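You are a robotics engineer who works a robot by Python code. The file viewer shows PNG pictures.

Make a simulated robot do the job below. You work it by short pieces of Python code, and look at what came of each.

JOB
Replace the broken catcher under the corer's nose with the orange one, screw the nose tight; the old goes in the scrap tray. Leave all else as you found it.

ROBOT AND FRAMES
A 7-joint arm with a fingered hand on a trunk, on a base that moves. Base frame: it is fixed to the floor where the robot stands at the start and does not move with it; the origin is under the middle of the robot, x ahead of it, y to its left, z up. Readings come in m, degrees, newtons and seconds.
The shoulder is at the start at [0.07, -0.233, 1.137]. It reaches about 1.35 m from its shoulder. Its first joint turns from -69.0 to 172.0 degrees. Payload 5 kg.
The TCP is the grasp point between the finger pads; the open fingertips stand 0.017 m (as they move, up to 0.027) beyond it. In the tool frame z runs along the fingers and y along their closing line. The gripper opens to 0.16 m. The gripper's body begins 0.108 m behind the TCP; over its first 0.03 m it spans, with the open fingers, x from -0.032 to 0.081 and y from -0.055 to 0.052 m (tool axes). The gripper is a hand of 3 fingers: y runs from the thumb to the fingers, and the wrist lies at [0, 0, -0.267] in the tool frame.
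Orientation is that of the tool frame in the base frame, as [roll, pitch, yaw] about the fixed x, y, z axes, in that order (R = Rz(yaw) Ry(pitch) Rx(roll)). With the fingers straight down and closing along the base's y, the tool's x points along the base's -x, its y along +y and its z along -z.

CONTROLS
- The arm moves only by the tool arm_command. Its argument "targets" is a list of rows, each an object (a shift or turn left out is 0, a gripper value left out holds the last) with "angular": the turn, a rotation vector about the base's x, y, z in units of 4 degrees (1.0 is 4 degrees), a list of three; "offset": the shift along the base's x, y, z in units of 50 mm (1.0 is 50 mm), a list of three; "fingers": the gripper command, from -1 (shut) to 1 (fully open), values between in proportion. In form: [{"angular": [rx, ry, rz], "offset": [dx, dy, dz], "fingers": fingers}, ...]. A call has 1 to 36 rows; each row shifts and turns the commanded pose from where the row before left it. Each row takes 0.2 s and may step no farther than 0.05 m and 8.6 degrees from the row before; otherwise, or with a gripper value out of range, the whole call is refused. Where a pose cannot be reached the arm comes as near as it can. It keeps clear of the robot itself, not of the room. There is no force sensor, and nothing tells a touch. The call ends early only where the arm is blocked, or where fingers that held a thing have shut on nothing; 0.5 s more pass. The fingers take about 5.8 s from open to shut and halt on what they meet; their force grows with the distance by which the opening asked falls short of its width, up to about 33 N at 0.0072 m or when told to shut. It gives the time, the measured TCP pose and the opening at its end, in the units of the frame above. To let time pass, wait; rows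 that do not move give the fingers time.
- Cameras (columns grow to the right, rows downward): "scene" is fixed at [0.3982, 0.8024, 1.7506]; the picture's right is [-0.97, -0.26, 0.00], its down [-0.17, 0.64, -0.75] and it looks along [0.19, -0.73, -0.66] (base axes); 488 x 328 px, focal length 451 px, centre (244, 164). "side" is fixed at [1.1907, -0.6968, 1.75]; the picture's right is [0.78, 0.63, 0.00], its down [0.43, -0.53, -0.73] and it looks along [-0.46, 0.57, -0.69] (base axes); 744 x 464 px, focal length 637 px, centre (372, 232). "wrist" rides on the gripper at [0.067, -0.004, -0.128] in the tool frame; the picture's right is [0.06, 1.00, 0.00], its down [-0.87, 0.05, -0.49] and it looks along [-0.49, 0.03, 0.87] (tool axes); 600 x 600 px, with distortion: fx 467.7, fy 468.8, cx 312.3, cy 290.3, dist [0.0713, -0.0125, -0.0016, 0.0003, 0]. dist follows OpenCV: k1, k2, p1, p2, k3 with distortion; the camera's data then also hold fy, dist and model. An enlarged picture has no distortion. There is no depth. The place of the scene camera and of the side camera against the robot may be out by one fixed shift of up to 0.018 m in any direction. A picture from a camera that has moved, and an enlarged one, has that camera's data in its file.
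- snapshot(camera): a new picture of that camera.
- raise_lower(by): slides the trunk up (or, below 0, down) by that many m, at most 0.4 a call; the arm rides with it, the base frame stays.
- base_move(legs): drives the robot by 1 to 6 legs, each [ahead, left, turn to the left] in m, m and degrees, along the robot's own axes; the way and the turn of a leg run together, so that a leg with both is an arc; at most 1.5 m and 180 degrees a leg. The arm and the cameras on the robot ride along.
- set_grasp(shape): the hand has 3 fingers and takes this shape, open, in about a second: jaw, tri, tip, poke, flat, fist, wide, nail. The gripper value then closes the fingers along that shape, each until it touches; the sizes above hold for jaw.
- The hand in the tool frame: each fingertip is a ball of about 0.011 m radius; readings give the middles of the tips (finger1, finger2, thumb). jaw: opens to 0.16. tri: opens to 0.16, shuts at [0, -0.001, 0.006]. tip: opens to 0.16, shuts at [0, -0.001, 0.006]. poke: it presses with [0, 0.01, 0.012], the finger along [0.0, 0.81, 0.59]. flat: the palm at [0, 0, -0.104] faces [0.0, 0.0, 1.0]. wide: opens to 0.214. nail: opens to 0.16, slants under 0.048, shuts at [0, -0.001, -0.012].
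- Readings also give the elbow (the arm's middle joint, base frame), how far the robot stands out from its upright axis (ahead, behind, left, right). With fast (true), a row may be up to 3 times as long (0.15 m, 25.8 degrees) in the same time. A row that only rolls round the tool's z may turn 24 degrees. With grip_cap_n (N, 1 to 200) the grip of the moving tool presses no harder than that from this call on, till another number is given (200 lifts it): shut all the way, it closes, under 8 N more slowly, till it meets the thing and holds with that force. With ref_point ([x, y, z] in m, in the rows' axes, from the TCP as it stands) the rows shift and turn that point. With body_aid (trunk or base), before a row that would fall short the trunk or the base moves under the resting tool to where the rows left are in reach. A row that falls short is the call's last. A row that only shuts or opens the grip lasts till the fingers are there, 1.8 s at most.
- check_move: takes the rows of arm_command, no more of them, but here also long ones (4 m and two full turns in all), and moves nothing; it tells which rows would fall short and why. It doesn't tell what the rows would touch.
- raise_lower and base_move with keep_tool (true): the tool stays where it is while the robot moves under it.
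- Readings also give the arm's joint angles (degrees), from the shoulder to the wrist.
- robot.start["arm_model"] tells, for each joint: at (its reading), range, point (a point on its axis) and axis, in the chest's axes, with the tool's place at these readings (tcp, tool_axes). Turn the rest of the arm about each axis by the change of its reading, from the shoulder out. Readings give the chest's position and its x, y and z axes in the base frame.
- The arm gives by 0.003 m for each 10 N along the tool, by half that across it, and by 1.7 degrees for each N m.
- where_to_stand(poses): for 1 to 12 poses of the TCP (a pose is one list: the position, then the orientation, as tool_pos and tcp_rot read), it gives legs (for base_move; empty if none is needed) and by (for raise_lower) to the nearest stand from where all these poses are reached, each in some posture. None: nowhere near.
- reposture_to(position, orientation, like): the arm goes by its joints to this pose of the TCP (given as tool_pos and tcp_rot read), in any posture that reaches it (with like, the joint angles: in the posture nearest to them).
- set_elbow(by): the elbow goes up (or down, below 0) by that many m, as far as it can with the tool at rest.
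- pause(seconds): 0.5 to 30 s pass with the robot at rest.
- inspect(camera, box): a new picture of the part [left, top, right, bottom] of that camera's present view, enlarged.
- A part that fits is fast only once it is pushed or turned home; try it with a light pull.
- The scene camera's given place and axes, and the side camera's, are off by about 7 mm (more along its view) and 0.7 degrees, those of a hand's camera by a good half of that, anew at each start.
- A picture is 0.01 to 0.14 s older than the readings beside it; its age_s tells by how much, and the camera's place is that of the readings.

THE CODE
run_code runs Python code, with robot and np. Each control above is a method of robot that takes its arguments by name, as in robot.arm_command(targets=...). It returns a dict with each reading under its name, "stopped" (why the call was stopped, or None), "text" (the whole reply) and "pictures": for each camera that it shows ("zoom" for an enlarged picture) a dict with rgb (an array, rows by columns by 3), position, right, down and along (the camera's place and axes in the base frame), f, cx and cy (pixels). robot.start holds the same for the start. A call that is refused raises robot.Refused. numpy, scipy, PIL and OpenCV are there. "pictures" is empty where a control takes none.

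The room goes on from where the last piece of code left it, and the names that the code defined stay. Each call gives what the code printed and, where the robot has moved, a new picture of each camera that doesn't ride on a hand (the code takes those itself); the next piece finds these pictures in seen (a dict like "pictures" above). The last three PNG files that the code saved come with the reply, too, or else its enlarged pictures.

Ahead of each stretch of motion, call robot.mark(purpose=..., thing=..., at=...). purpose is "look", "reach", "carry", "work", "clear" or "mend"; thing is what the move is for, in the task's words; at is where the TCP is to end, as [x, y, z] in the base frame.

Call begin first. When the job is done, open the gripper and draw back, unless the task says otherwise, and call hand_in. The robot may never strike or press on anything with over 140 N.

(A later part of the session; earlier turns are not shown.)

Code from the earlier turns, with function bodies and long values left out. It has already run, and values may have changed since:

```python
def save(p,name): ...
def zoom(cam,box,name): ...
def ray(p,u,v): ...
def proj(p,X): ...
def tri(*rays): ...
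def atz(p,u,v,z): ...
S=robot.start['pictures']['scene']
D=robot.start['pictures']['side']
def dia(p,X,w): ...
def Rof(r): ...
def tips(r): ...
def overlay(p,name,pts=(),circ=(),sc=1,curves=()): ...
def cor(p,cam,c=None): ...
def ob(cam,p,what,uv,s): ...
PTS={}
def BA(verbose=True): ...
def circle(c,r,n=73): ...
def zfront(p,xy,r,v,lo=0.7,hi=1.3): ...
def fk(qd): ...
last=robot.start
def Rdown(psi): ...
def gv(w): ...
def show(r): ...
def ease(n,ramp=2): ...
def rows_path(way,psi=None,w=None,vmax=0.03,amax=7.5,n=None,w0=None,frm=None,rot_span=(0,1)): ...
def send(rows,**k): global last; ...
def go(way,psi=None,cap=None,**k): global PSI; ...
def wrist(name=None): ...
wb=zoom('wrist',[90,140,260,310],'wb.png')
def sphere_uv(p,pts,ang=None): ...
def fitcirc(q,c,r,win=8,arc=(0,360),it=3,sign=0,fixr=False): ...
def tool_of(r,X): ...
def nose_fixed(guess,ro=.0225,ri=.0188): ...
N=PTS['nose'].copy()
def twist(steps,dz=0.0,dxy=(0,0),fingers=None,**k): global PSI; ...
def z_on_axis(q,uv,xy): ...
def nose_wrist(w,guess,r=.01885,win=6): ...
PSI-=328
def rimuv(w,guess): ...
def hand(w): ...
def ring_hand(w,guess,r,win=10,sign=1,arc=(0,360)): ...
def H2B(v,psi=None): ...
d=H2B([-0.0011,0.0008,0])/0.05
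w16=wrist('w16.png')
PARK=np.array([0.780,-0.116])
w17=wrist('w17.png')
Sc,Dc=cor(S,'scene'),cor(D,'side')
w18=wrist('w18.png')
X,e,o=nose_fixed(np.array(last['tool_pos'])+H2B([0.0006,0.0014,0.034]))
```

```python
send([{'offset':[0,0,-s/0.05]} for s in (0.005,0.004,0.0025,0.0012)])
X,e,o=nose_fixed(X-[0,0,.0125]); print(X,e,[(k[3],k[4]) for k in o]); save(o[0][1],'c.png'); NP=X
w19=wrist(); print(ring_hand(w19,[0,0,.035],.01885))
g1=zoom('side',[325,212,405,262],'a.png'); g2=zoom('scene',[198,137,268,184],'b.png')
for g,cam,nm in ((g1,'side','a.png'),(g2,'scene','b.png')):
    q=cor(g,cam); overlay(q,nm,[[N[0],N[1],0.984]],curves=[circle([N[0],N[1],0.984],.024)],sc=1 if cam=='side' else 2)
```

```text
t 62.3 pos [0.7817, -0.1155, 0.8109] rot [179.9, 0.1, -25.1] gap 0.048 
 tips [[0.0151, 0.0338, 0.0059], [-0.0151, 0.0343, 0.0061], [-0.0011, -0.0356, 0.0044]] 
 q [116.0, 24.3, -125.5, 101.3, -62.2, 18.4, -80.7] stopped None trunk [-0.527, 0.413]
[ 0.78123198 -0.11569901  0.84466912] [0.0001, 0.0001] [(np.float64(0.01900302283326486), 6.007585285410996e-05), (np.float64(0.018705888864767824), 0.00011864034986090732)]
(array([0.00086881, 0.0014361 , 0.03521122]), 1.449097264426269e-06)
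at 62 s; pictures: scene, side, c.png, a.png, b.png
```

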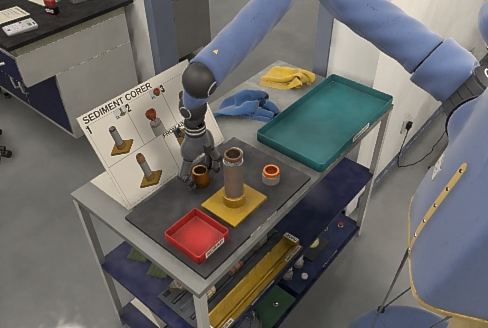

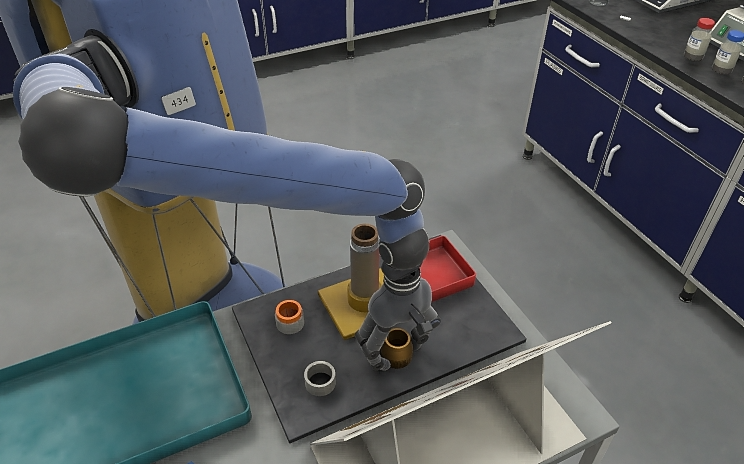

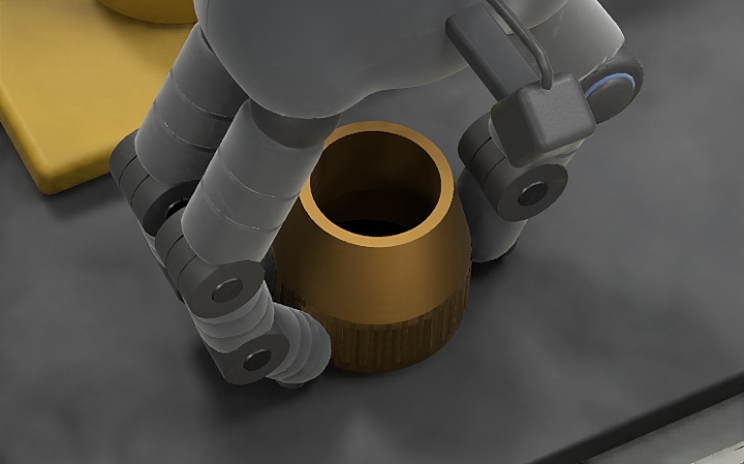

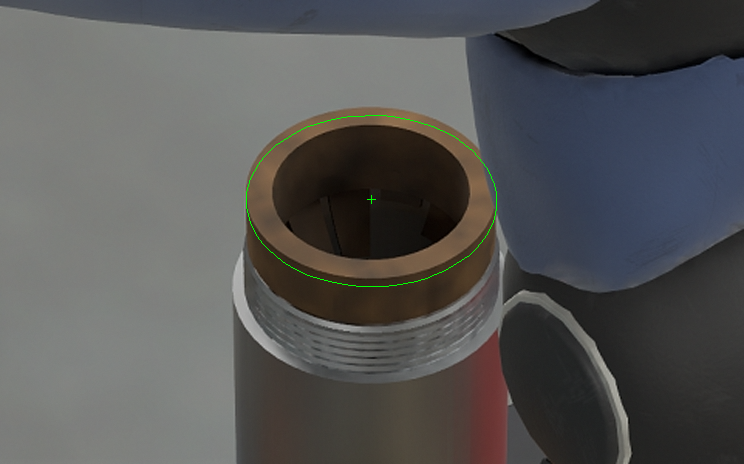

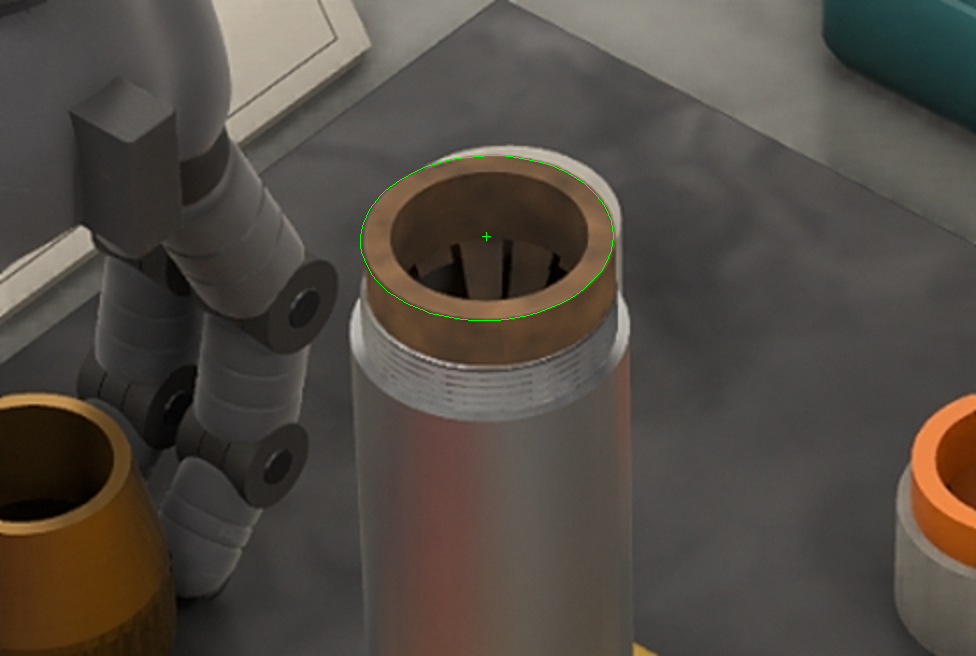

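```python
O,e,o=nose_fixed(np.array([N[0]-.001,N[1],0.985])); print('old',O,e,[(k[3],k[4]) for k in o])
robot.mark(purpose='clear',thing="corer's nose",at=[0.781,-0.116,0.90])
send([{'offset':[0,0,0.0015/0.05],'fingers':gv(0.070)},{'fingers':gv(0.070)}])
NP,e,o=nose_fixed(NP-[0,0,.001]); print('parked',NP,e,[(k[3],k[4]) for k in o]); save(o[0][1],'c.png')
w20=wrist(); print(ring_hand(w20,[0,0,.034],.01885))
robot.mark(purpose='reach',thing="broken catcher",at=[float(O[0]),float(O[1]),0.986])
p=np.array(last['tool_pos']); tgt=O-H2B([0.0005,0.001,0])
rows=rows_path([[p[0],p[1],1.03],[tgt[0],tgt[1],1.03],[tgt[0],tgt[1],1.008]],vmax=0.032)
for i,r_ in enumerate(rows):
    if i>=4: r_['fingers']=gv(0.060)
send(rows)
w21=wrist('w21.png'); g=H2B(O-np.array(last['tool_pos']),-PSI); print(g)
X,e=ring_hand(w21,g,.01875); print(X,e)
overlay(hand(w21),'w21.png',[X],curves=[circle(X,.01875),circle(X,.024)],sc=1.5)
```

```text
old [ 0.65643977 -0.05656802  0.98534013] [0.0001, 0.0001] [(np.float64(0.018927852395768142), 1.836079193238624e-06), (np.float64(0.018772827644691615), 1.6903482540740408e-05)]
t 63.2 pos [0.7815, -0.1132, 0.8095] rot [-180.0, 0.1, -25.1] gap 0.0617 
 tips [[0.0152, 0.0393, 0.0047], [-0.0143, 0.0387, 0.0068], [0.0005, -0.0433, 0.0034]] 
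 q [116.0, 24.3, -125.5, 101.3, -62.1, 18.4, -80.7] stopped None trunk [-0.527, 0.413]
parked [ 0.78204139 -0.11368065  0.84357603] [0.0001, 0.0001] [(np.float64(0.018883895927623014), 2.352961786949298e-06), (np.float64(0.018695921182642284), 6.850444448521995e-05)]
(array([0.00098848, 0.00011836, 0.03409852]), 4.556264234754741e-05)
t 66.5 pos [0.6565, -0.0599, 1.0056] rot [-179.9, 0.1, -25.2] gap 0.0595 
 tips [[0.0153, 0.0396, 0.0058], [-0.0154, 0.0393, 0.0056], [0.0002, -0.0415, 0.0056]] 
 q [130.5, 25.7, -114.0, 114.9, -70.1, 30.4, -67.9] stopped None trunk [-0.527, 0.413]
[ 0.00146274 -0.00299435 -0.02025987]
[ 0.00177874 -0.00163647 -0.01891101] 7.582380357681884e-07
at 67 s; pictures: scene, side, c.png, w21.png
```

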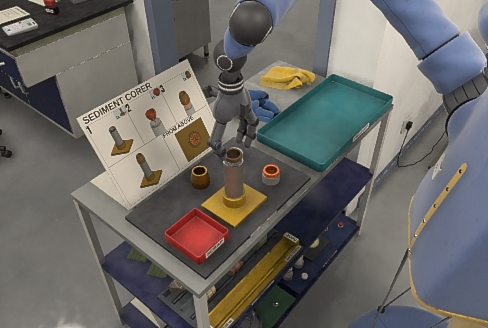

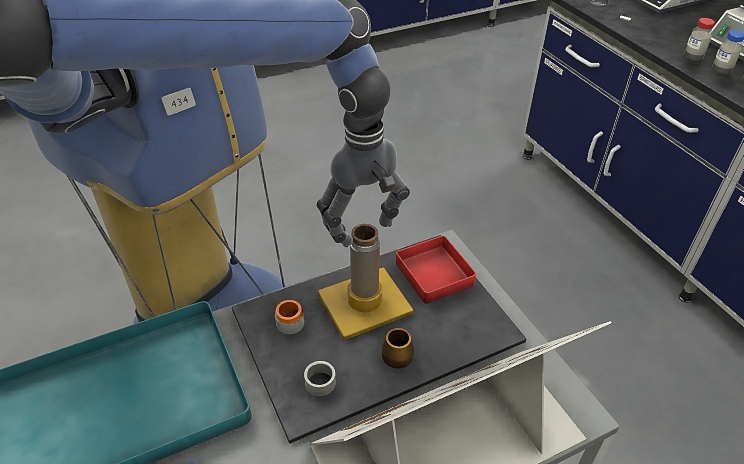

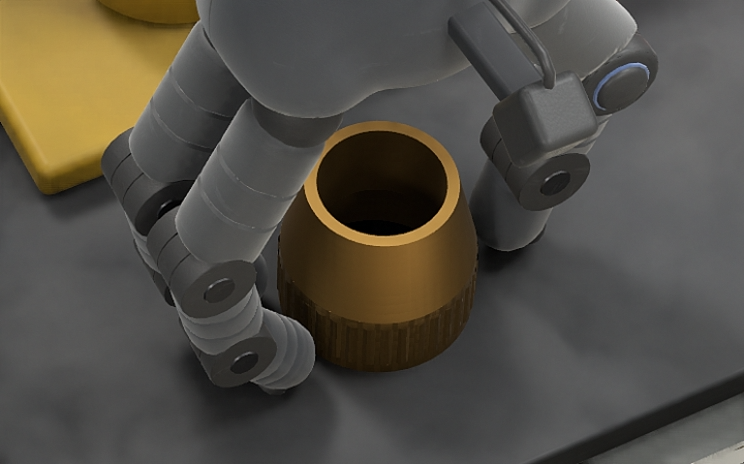

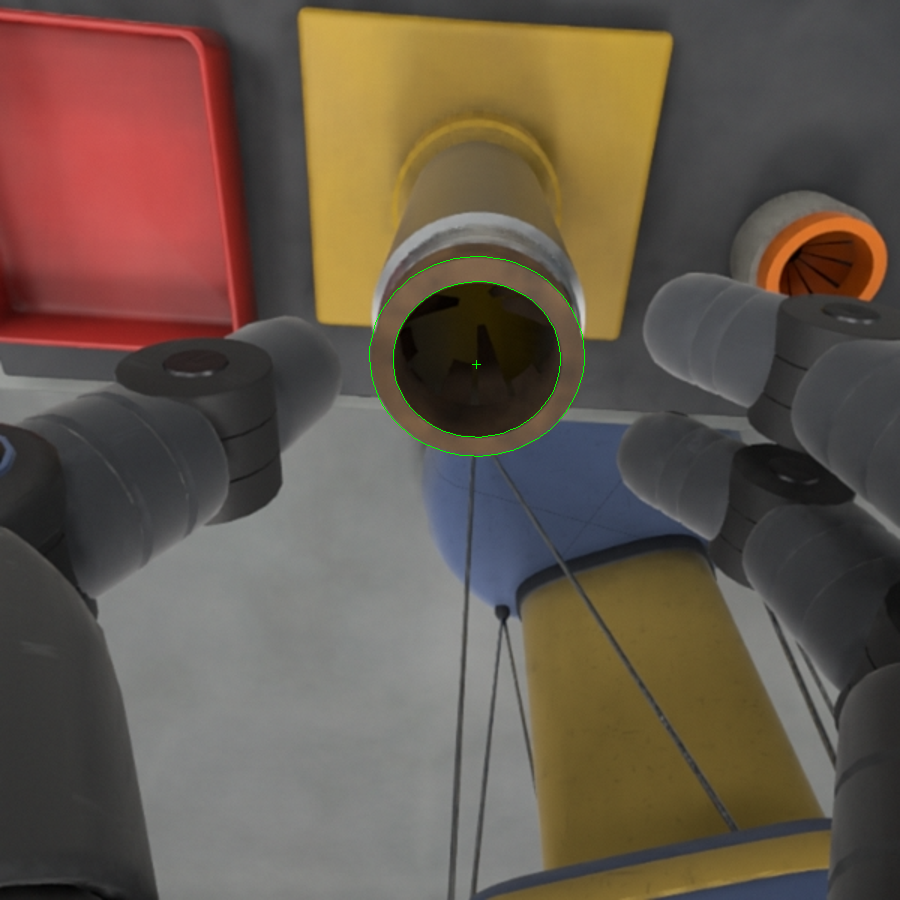

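```python
def shift(d,fr=(0.35,0.35,0.2,0.1),fingers=None,**k):
    rows=[{'offset':(np.array(d)*f/0.05).tolist()} for f in fr]
    if fingers is not None:
        for r_ in rows: r_['fingers']=fingers
    return send(rows,**k)
shift(H2B([0.001,-0.0027,-0.0202]))
w22=wrist(); X,e=ring_hand(w22,[0.0008,0.001,0],.01885); print(X,e)
overlay(hand(w22),'w22.png',[X],curves=[circle(X,.01885),circle(X,.024)],sc=1.5)
g1=zoom('side',[315,200,425,268],'a.png'); g2=zoom('scene',[193,130,273,184],'b.png')
```

```text
t 67.8 pos [0.6568, -0.0558, 0.9858] rot [-179.9, 0.2, -25.2] gap 0.0595 
 tips [[0.0153, 0.0396, 0.0058], [-0.0154, 0.0393, 0.0056], [0.0002, -0.0415, 0.0056]] 
 q [129.4, 25.3, -114.8, 115.4, -68.8, 28.9, -67.1] stopped None trunk [-0.527, 0.413]
[ 0.00095207  0.00119911 -0.0006217 ] 3.398459628434214e-06
at 68 s; pictures: scene, side, w22.png, a.png, b.png
```

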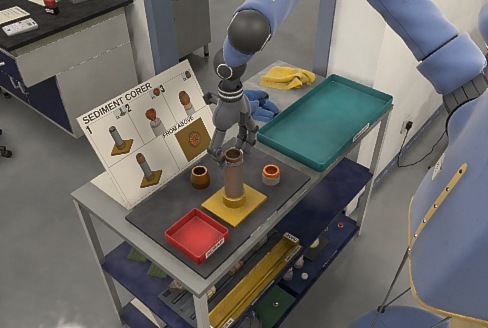

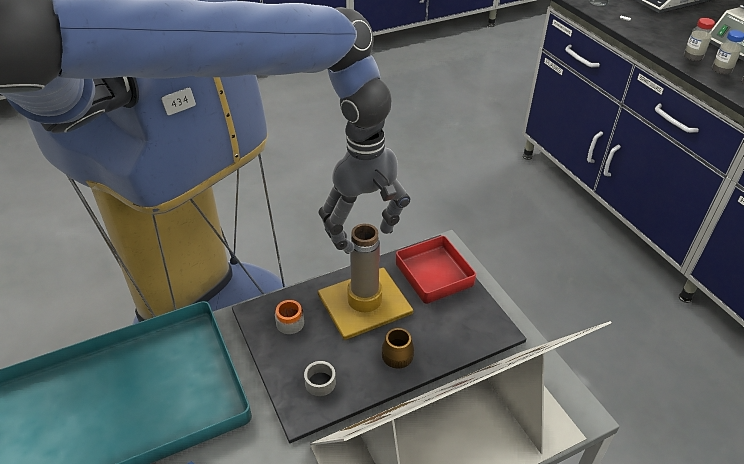

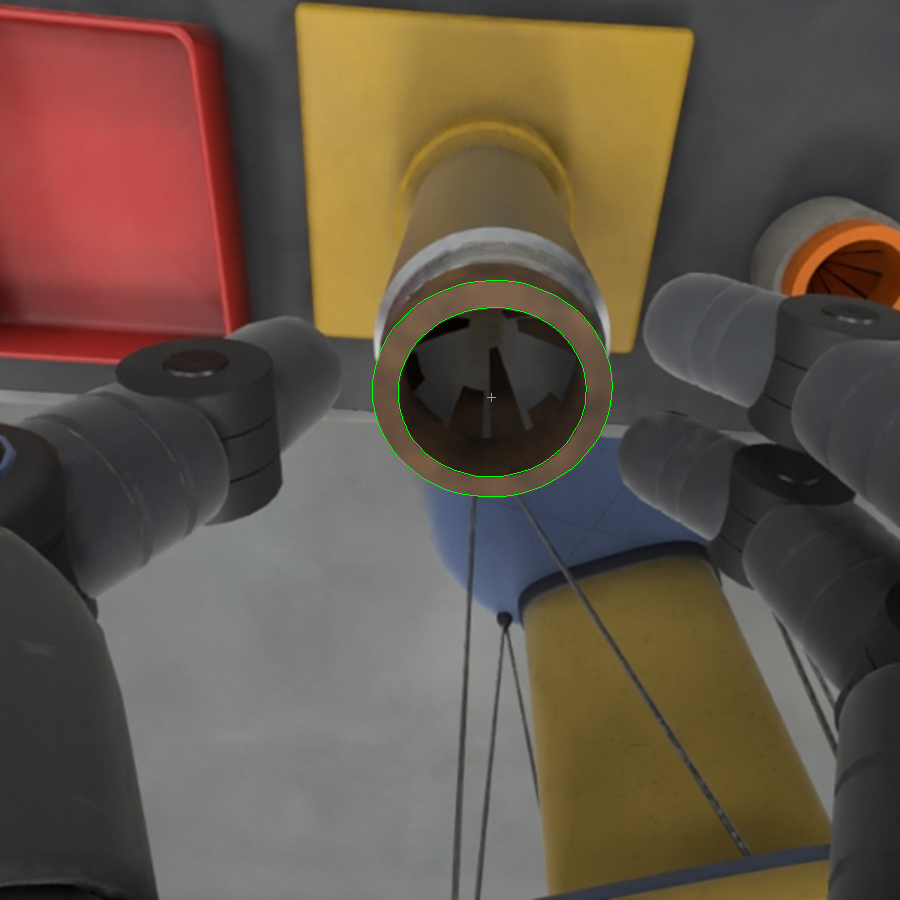

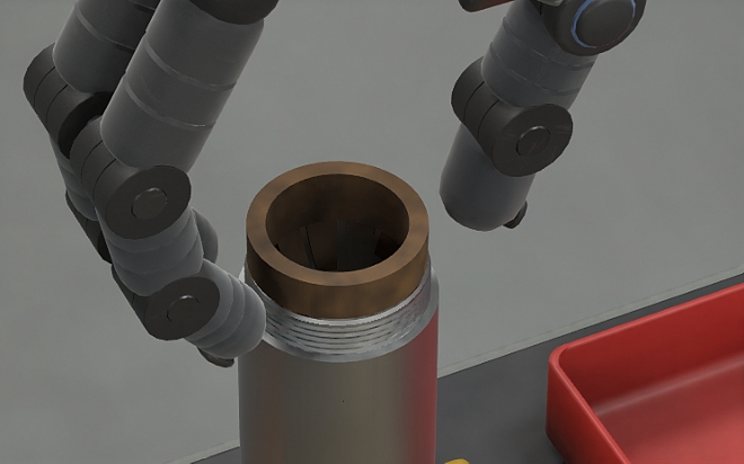

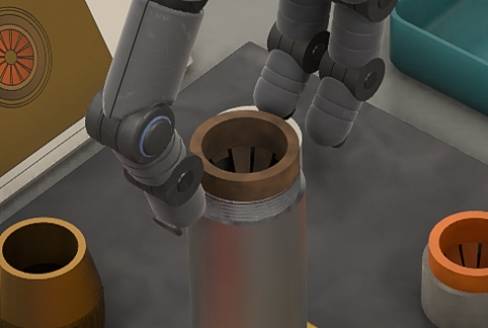

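```python
send([{'fingers':-1},{'fingers':-1}],grip_cap_n=10)
w23=wrist(); print(ring_hand(w23,[0.0008,0.001,0],.01885))
TR=np.mean([PTS[k] for k in ('t1','t2','t3','t4')],0); print('tray',TR)
robot.mark(purpose='carry',thing="broken catcher",at=[float(TR[0]),float(TR[1]),0.835])
if last['finger_gap']>0.035:
    send([{'offset':[0,0,s/0.05]} for s in (0.003,0.007,0.011,0.014,0.014,0.009)])
w24=wrist('w24.png'); print(ring_hand(w24,[0.0008,0.001,0],.01885))
g1=zoom('side',[305,180,435,261],'a.png'); g2=zoom('scene',[188,113,278,173],'b.png')
```

```text
t 69.3 pos [0.6569, -0.0558, 0.9858] rot [-179.9, 0.2, -25.2] gap 0.0398 
 tips [[0.0155, 0.03, 0.0068], [-0.0156, 0.0305, 0.0059], [0.0003, -0.0314, 0.0052]] 
 q [129.4, 25.3, -114.8, 115.4, -68.8, 28.9, -67.1] stopped None trunk [-0.527, 0.413]
(array([ 0.00143902,  0.00216399, -0.00069367]), 9.413405716106674e-05)
tray [0.7173334  0.09773565 0.8268559 ]
t 71.0 pos [0.6593, -0.0549, 1.0466] rot [-179.9, 0.2, -25.2] gap 0.0398 
 tips [[0.0155, 0.03, 0.0068], [-0.0156, 0.0305, 0.0059], [0.0003, -0.0314, 0.0052]] 
 q [133.4, 25.1, -113.6, 112.9, -71.3, 34.2, -69.5] stopped None trunk [-0.527, 0.413]
(array([ 0.00136941,  0.00215871, -0.0004839 ]), 6.928319423442006e-05)
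at 71 s; pictures: scene, side, w24.png, a.png, b.png
```

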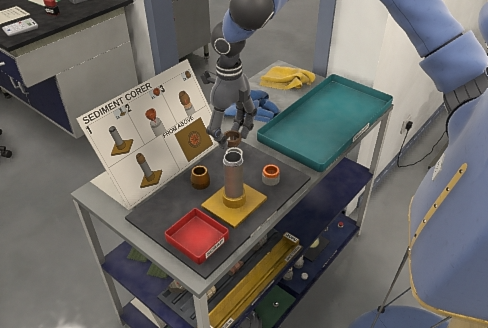

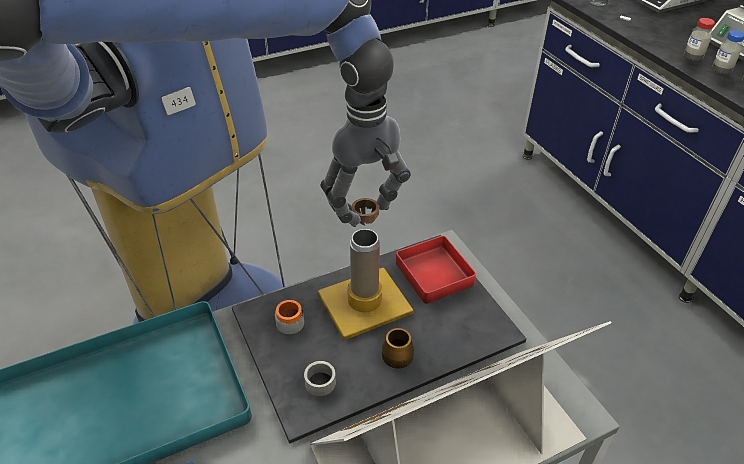

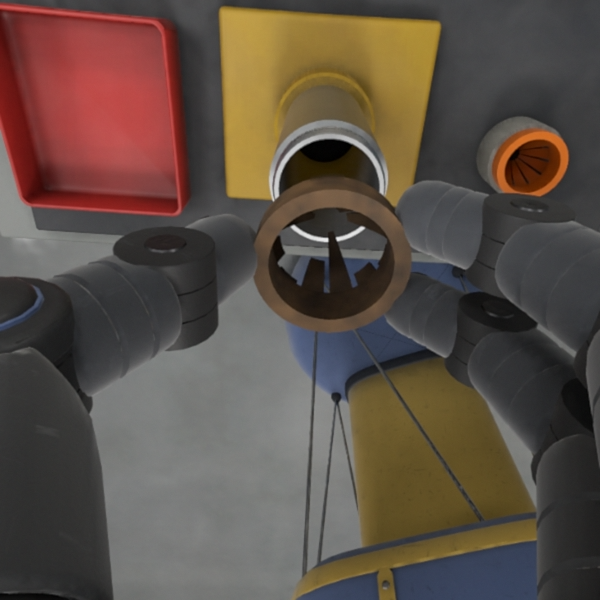

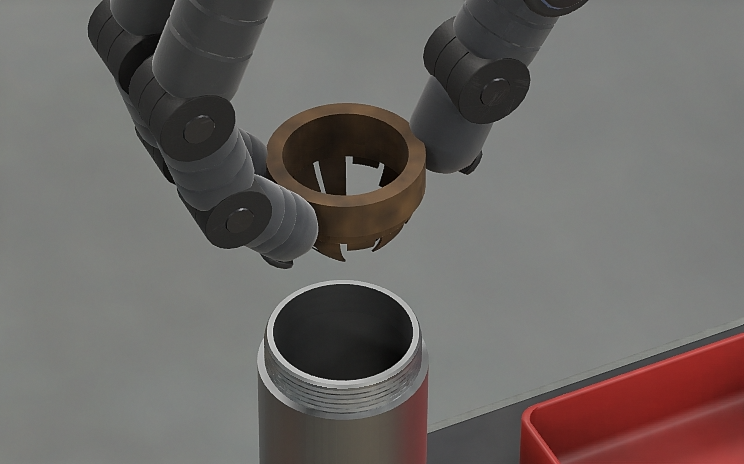

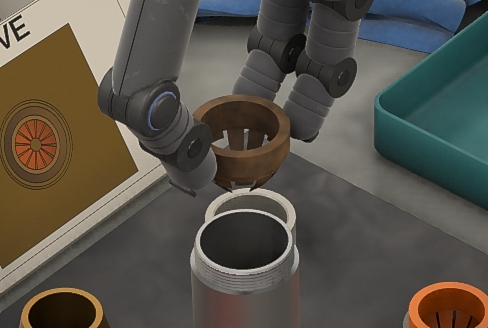

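```python
C=PTS['cat'].copy()
print('dome tip z',z_on_axis(cor(wb,'wrist'),(245,160),C),C)
# tube mouth from the fixed cameras
rs=[]
for g,cam in ((g1,'side'),(g2,'scene')):
    q=cor(g,cam); c,rr,e=fitcirc(q,[N[0],N[1],0.973],.022,5,sign=1); print(c,rr,e); rs.append(ray(q,*proj(q,c)[0]))
TUBE,e=tri(*rs); print('tube',TUBE,e)
rows=rows_path([[TR[0],TR[1],1.04],[TR[0],TR[1],0.840]],vmax=0.032)
ck=robot.check_move(targets=rows)['text']; print(ck)
if ck.startswith('every'):
    send(rows)
    w25=wrist('w25.png'); print(ring_hand(w25,[0.0012,0.002,0],.01885))
    g1=zoom('side',[375,225,505,306],'a.png'); g2=zoom('scene',[145,195,250,266],'b.png')
```

```text
dome tip z (np.float64(0.7931164043316273), np.float64(0.0006879462069261438)) [ 0.5761608  -0.18435787  0.83008392]
[ 0.65675951 -0.0569615   0.973     ] 0.021891010460904747 3.967255437692385e-06
[ 0.65742262 -0.0575694   0.973     ] 0.02163682895343788 9.69268561342388e-05
tube [ 0.65717112 -0.05723986  0.97339349] [0.0001, 0.0001]
every row is in reach
fingertips at the last pose, as now bent (base frame): [[0.717, 0.063, 0.833], [0.689, 0.076, 0.833], [0.728, 0.125, 0.834]]
t 74.2 pos [0.7174, 0.0972, 0.8398] rot [179.9, 0.0, -24.7] gap 0.0398 
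 tips [[0.0155, 0.03, 0.0068], [-0.0156, 0.0305, 0.0059], [0.0003, -0.0314, 0.0052]] 
 q [116.2, 8.2, -117.4, 100.8, -62.4, 20.9, -63.8] stopped None trunk [-0.527, 0.413]
(array([ 0.00138409,  0.0021664 , -0.00051478]), 6.865423787003923e-05)
at 74 s; pictures: scene, side, w25.png, a.png, b.png
```

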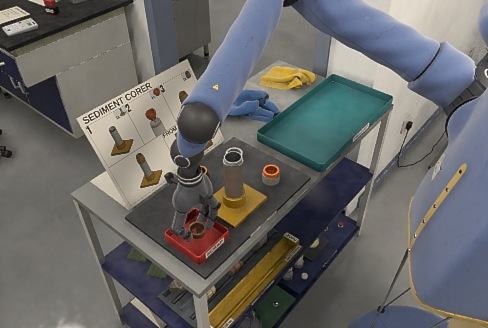

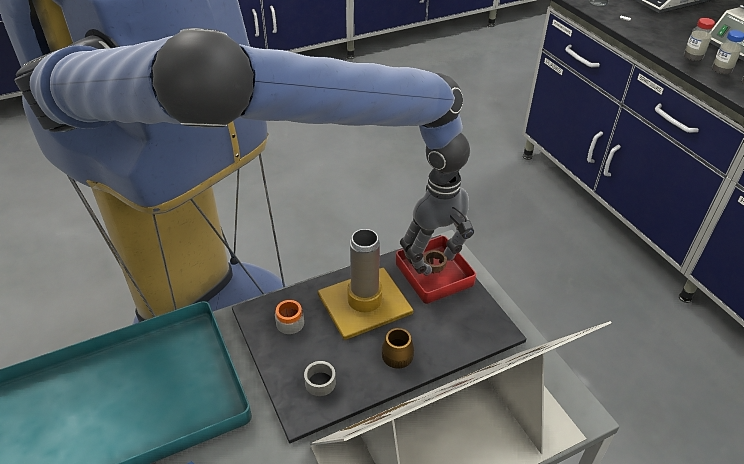

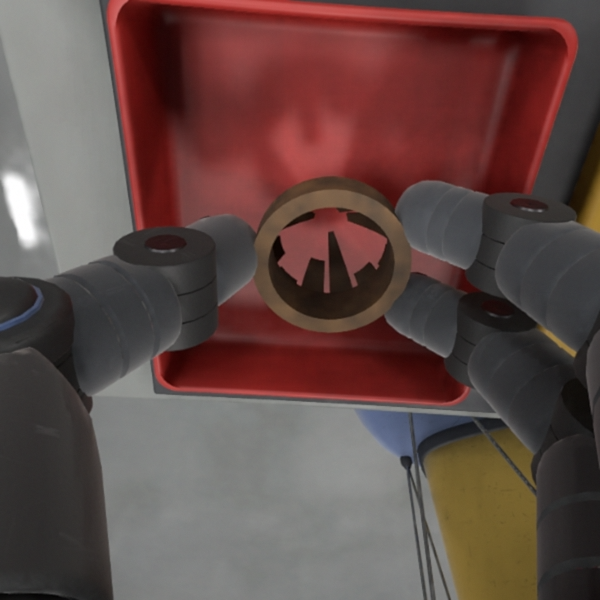

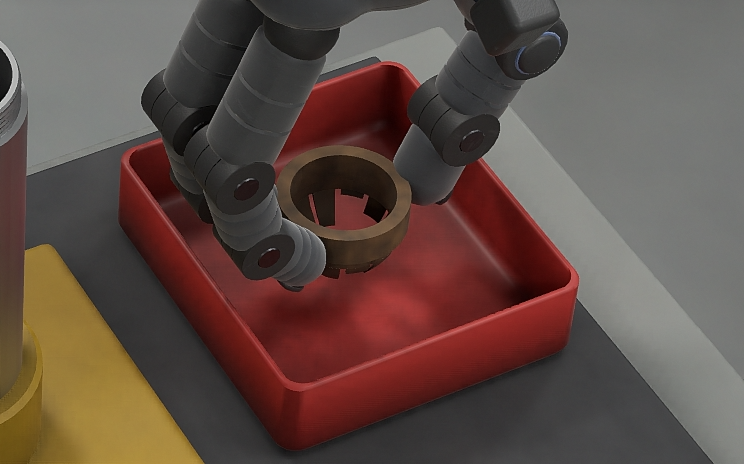

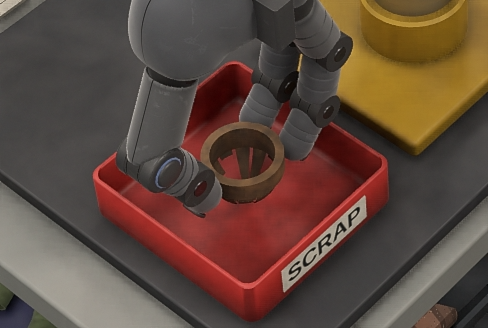

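```python
send([{'offset':[0,0,-s/0.05]} for s in (0.004,0.003,0.001)]+[{'fingers':gv(0.053)}])
robot.mark(purpose='reach',thing="orange catcher",at=[float(C[0]),float(C[1]),0.831])
C2,e,o=nose_fixed(C); print('orange',C2,e,[(k[3],k[4]) for k in o])
p=np.array(last['tool_pos']); tgt=C-H2B([0.0012,0.002,0])
rows=rows_path([[p[0],p[1],0.90],[p[0]-0.01,p[1]-0.02,1.022],[tgt[0]+0.005,tgt[1]+0.01,1.022],[tgt[0],tgt[1],0.92],[tgt[0],tgt[1],0.856]],vmax=0.036)
for i,r_ in enumerate(rows):
    if i>=3: r_['fingers']=gv(0.061)
ck=robot.check_move(targets=rows)['text']; print(ck,len(rows))
if ck.startswith('every') and last['finger_gap']>0.048:
    send(rows)
    w26=wrist(); g=H2B(C-np.array(last['tool_pos']),-PSI); print(g)
    X,e=ring_hand(w26,g,.01885); print(X,e)
    overlay(hand(w26),'w26.png',[X],curves=[circle(X,.01885),circle(X,.024)],sc=1.5)
    g1=zoom('side',[375,225,505,306],'a.png')
```

```text
t 75.8 pos [0.7145, 0.0972, 0.8322] rot [180.0, -0.1, -24.7] gap 0.0524 
 tips [[0.015, 0.0365, 0.0061], [-0.0149, 0.0376, 0.0061], [-0.0003, -0.0386, 0.0043]] 
 q [115.6, 8.2, -117.5, 101.1, -62.2, 20.1, -63.5] stopped None trunk [-0.527, 0.413]
orange [ 0.57635587 -0.18448846  0.83085561] [0.0002, 0.0002] [(np.float64(0.018923452425662273), 3.900358959908062e-06), (np.float64(0.01876157234648484), 8.100095212439096e-06)]
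every row is in reach
fingertips at the last pose, as now bent (base frame): [[0.577, -0.224, 0.848], [0.55, -0.211, 0.848], [0.595, -0.15, 0.849]] 20
t 80.4 pos [0.5793, -0.183, 0.853] rot [-180.0, 0.2, -25.2] gap 0.0603 
 tips [[0.0149, 0.0408, 0.0056], [-0.0144, 0.0412, 0.006], [0.0004, -0.0426, 0.0057]] 
 q [123.5, 39.2, -121.9, 130.9, -66.5, 13.1, -67.6] stopped None trunk [-0.527, 0.413]
[ 0.00227122  0.00255733 -0.02291608]
[ 0.00373915  0.00366282 -0.02156235] 4.669585785158775e-06
at 80 s; pictures: scene, side, w26.png, a.png
```

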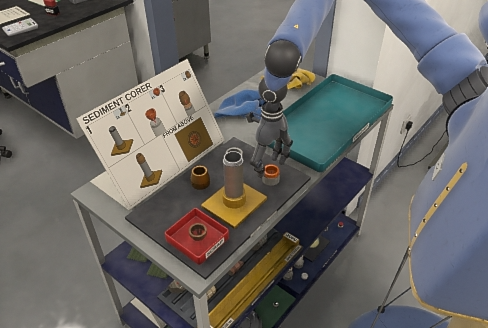

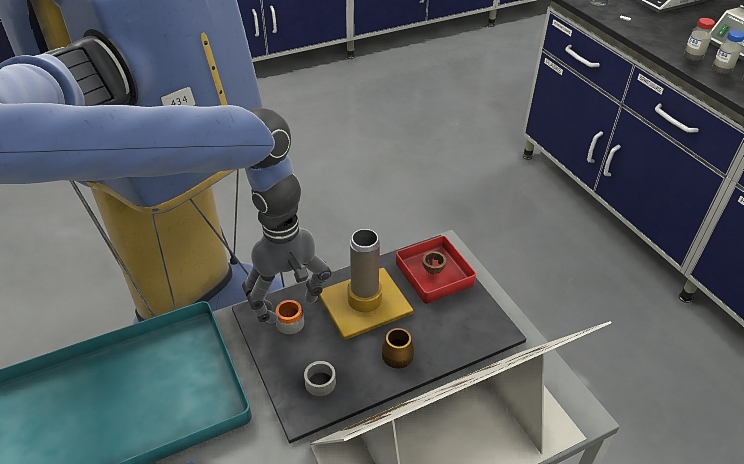

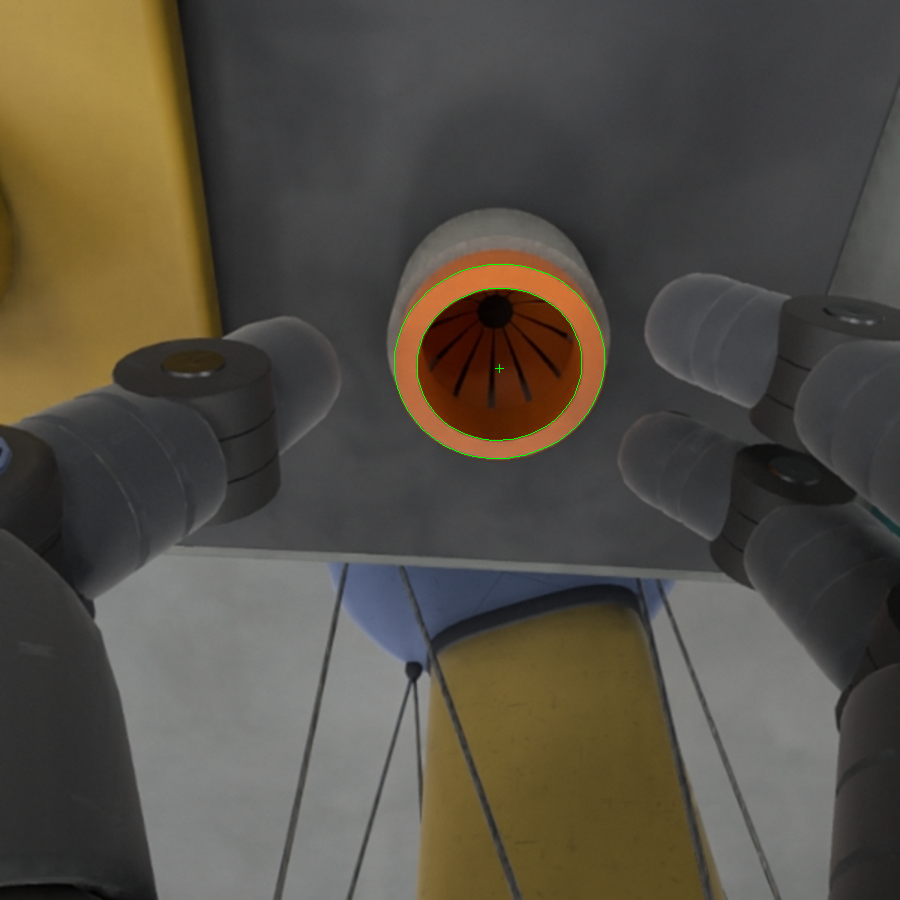

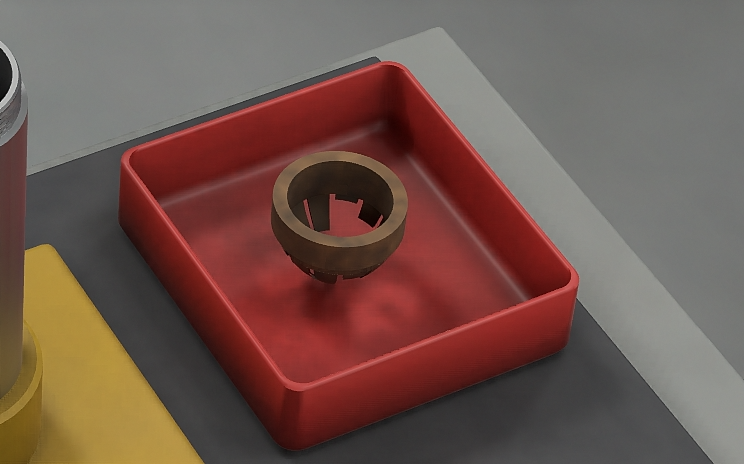

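```python
shift(H2B([0.0023,0.0018,-0.0199]))
w27=wrist(); X,e=ring_hand(w27,[0.0012,0.002,-0.002],.01885); print(X,e)
overlay(hand(w27),'w27.png',[X],curves=[circle(X,.01885),circle(X,.024)],sc=1.5)
g1=zoom('side',[235,275,345,343],'a.png'); g2=zoom('scene',[232,145,312,199],'b.png')
```

```text
t 81.6 pos [0.5765, -0.1838, 0.834] rot [-180.0, 0.2, -25.2] gap 0.0603 
 tips [[0.0149, 0.0408, 0.0056], [-0.0144, 0.0412, 0.006], [0.0004, -0.0426, 0.0057]] 
 q [122.3, 38.9, -123.2, 131.4, -65.3, 10.9, -67.2] stopped None trunk [-0.527, 0.413]
[ 0.00071042  0.00175026 -0.00170512] 5.370235462310441e-07
at 82 s; pictures: scene, side, w27.png, a.png, b.png
```

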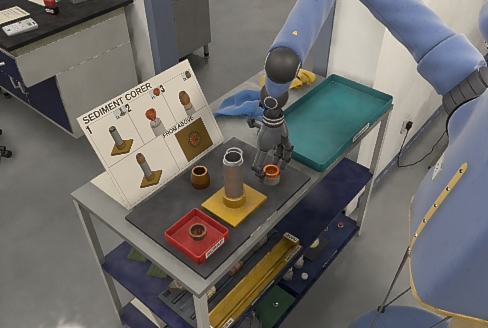

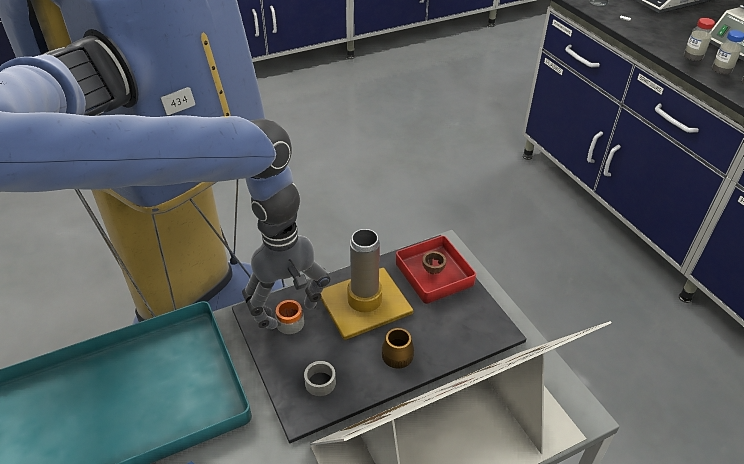

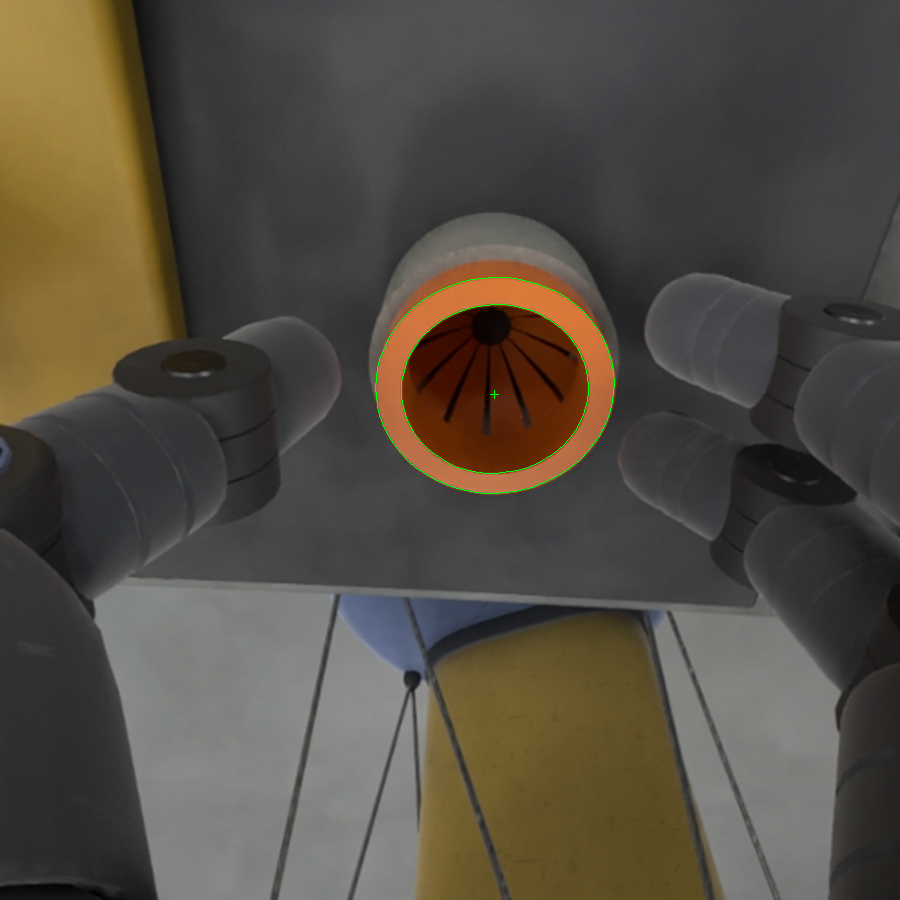

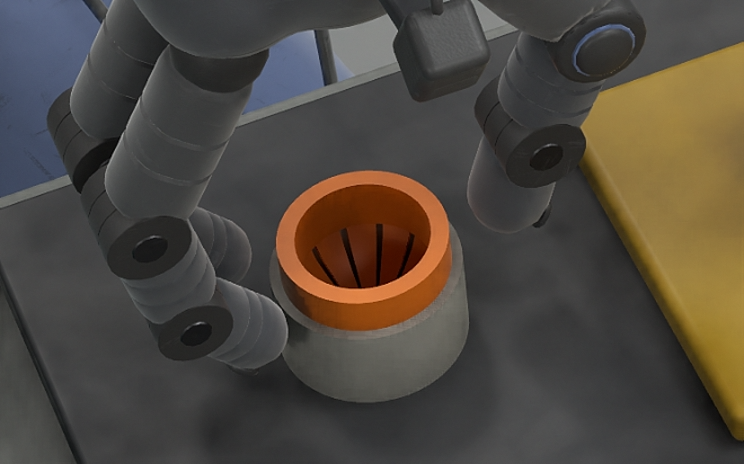

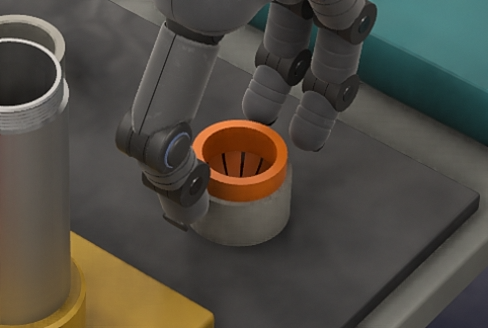

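```python
send([{'fingers':-1},{'fingers':-1}],grip_cap_n=9)
w28=wrist(); print(ring_hand(w28,[0.001,0.002,-0.002],.01885))
robot.mark(purpose='carry',thing="orange catcher",at=[float(TUBE[0]),float(TUBE[1]),0.987])
if last['finger_gap']>0.035:
    send([{'offset':[0,0,s/0.05]} for s in (0.003,0.007,0.012,0.014,0.009)])
w29=wrist('w29.png'); print(ring_hand(w29,[0.001,0.002,-0.002],.01885))
g1=zoom('side',[225,265,355,346],'a.png'); g2=zoom('scene',[227,133,317,193],'b.png')
```

```text
t 83.1 pos [0.5762, -0.1838, 0.8336] rot [-180.0, 0.2, -25.2] gap 0.0414 
 tips [[0.0151, 0.0317, 0.0055], [-0.0152, 0.0316, 0.0069], [0.0009, -0.0316, 0.0038]] 
 q [122.3, 38.9, -123.2, 131.4, -65.3, 10.9, -67.2] stopped None trunk [-0.527, 0.413]
(array([ 0.00066052,  0.00259393, -0.00113779]), 5.783349953401504e-05)
t 84.5 pos [0.5748, -0.1846, 0.8781] rot [-179.9, 0.2, -25.2] gap 0.0406 
 tips [[0.0151, 0.0317, 0.0055], [-0.0158, 0.0298, 0.0057], [0.0009, -0.0316, 0.0038]] 
 q [125.7, 39.8, -120.7, 131.7, -67.5, 15.6, -67.1] stopped None trunk [-0.527, 0.413]
(array([ 0.00031382,  0.00243759, -0.00061725]), 5.797742554137196e-05)
at 85 s; pictures: scene, side, w29.png, a.png, b.png
```

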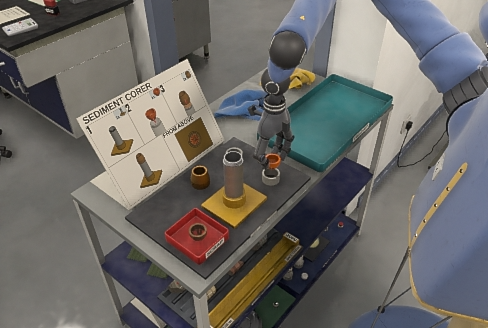

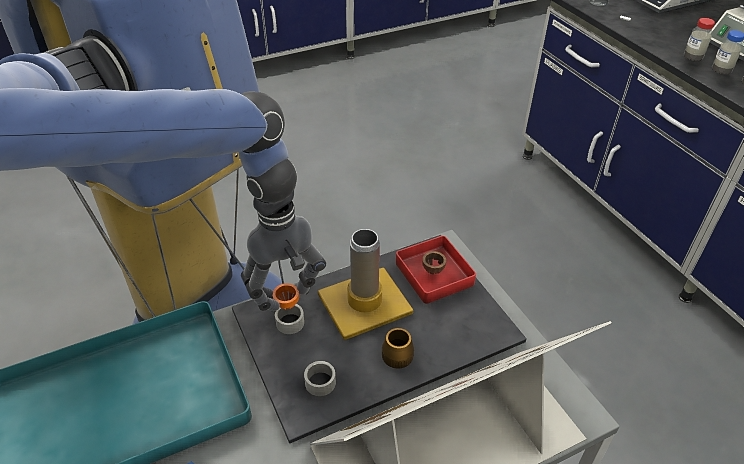

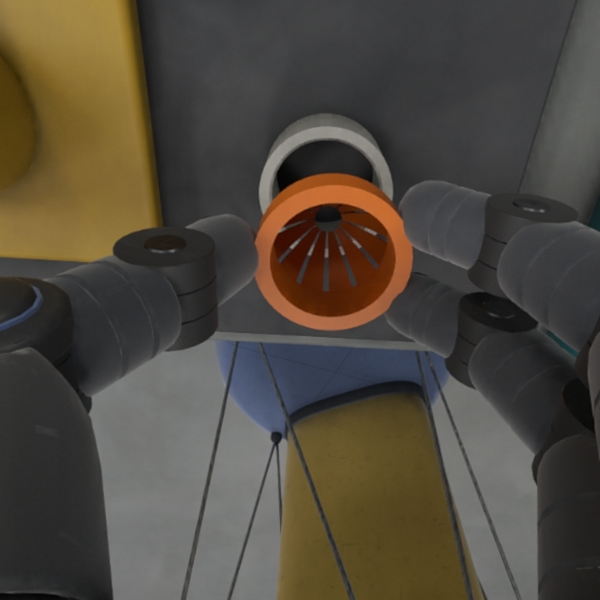

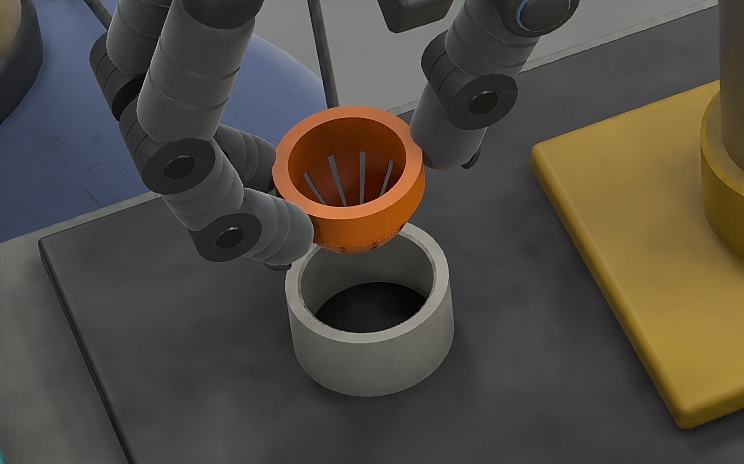

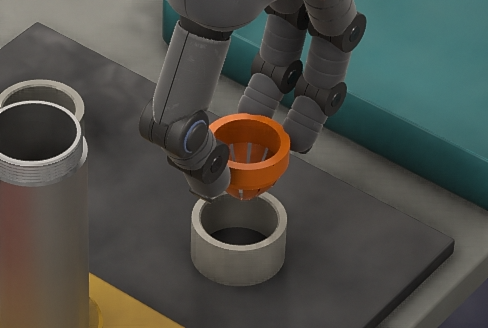

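```python
p=np.array(last['tool_pos']); tgt=TUBE-H2B([0.0003,0.0024,0])
go([[p[0],p[1],1.04],[tgt[0],tgt[1],1.04],[tgt[0],tgt[1],1.006]],vmax=0.03)
w30=wrist('w30.png'); print(ring_hand(w30,[0.0003,0.0024,-0.001],.01885))
X,e,o=nose_fixed(np.array(last['tool_pos'])+H2B([0.0003,0.0024,-0.0015])); print(X,e,[(k[3],k[4]) for k in o],X-TUBE); save(o[0][1],'a.png'); save(o[1][1],'b.png')
```

```text
t 87.7 pos [0.6609, -0.0523, 1.0082] rot [180.0, -0.1, -24.7] gap 0.0407 
 tips [[0.0151, 0.0317, 0.0055], [-0.0158, 0.0298, 0.0057], [0.0009, -0.0316, 0.0038]] 
 q [132.6, 24.0, -117.1, 114.4, -66.9, 31.5, -67.8] stopped None trunk [-0.527, 0.413]
(array([ 0.0003193 ,  0.002438  , -0.00064079]), 5.65589942211394e-05)
[ 0.6603622  -0.05543909  1.0049713 ] [0.0001, 0.0001] [(np.float64(0.01898907698661951), 0.00012784544214583526), (np.float64(0.018514022392438274), 0.00012521368011465805)] [0.00319108 0.00180077 0.03157781]
at 88 s; pictures: scene, side, w30.png, a.png, b.png
```

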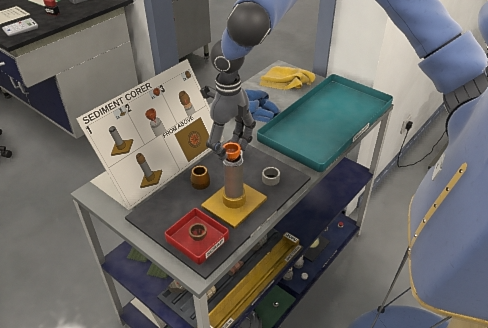

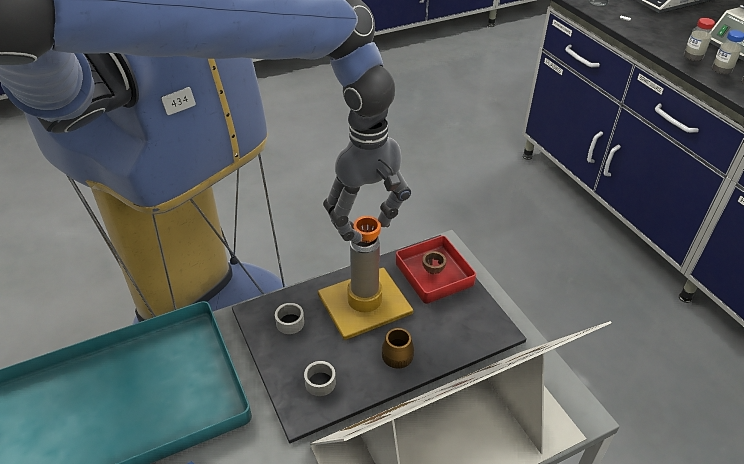

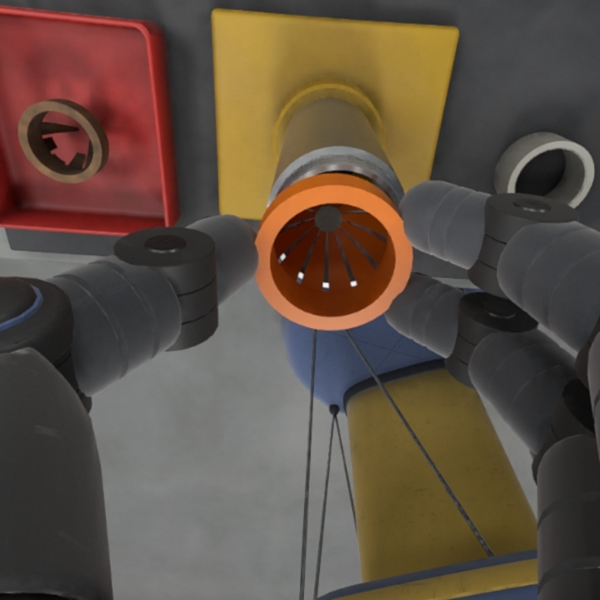

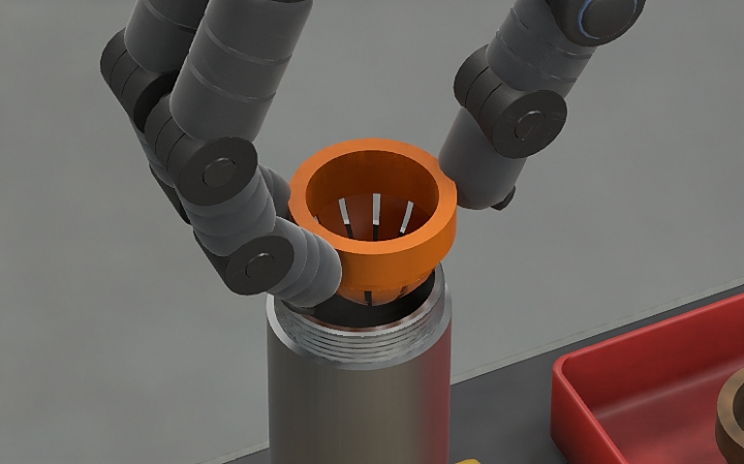

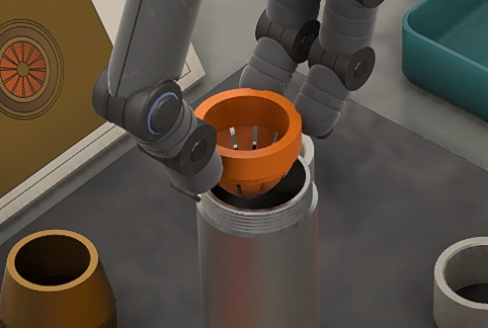

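```python
dxy=-(X-TUBE)[:2]
send([{'offset':[dxy[0]*a/0.05,dxy[1]*a/0.05,-z/0.05]} for a,z in ((.6,.003),(.4,.005),(0,.005),(0,.004),(0,.002))])
w31=wrist('w31.png'); print(ring_hand(w31,[0.0003,0.0024,-0.001],.01885))
X,e,o=nose_fixed(TUBE+[0,0,.013]); print(X,e,[(k[3],k[4]) for k in o],X-TUBE); save(o[0][1],'a.png'); save(o[1][1],'b.png')
```

```text
t 89.2 pos [0.6576, -0.0563, 0.9894] rot [-179.9, -0.1, -24.7] gap 0.0407 
 tips [[0.0151, 0.0317, 0.0055], [-0.0158, 0.0298, 0.0057], [0.0009, -0.0316, 0.0038]] 
 q [131.8, 24.3, -118.0, 115.6, -65.6, 29.8, -66.9] stopped None trunk [-0.527, 0.413]
(array([ 0.00032194,  0.00243078, -0.00065129]), 5.767602458836736e-05)
[ 0.65696539 -0.05803014  0.98675606] [0.0001, 0.0001] [(np.float64(0.019053272907369946), 0.0001301742913864326), (np.float64(0.01856298279187622), 0.0001305690129576164)] [-0.00020573 -0.00079028  0.01336256]
at 89 s; pictures: scene, side, w31.png, a.png, b.png
```

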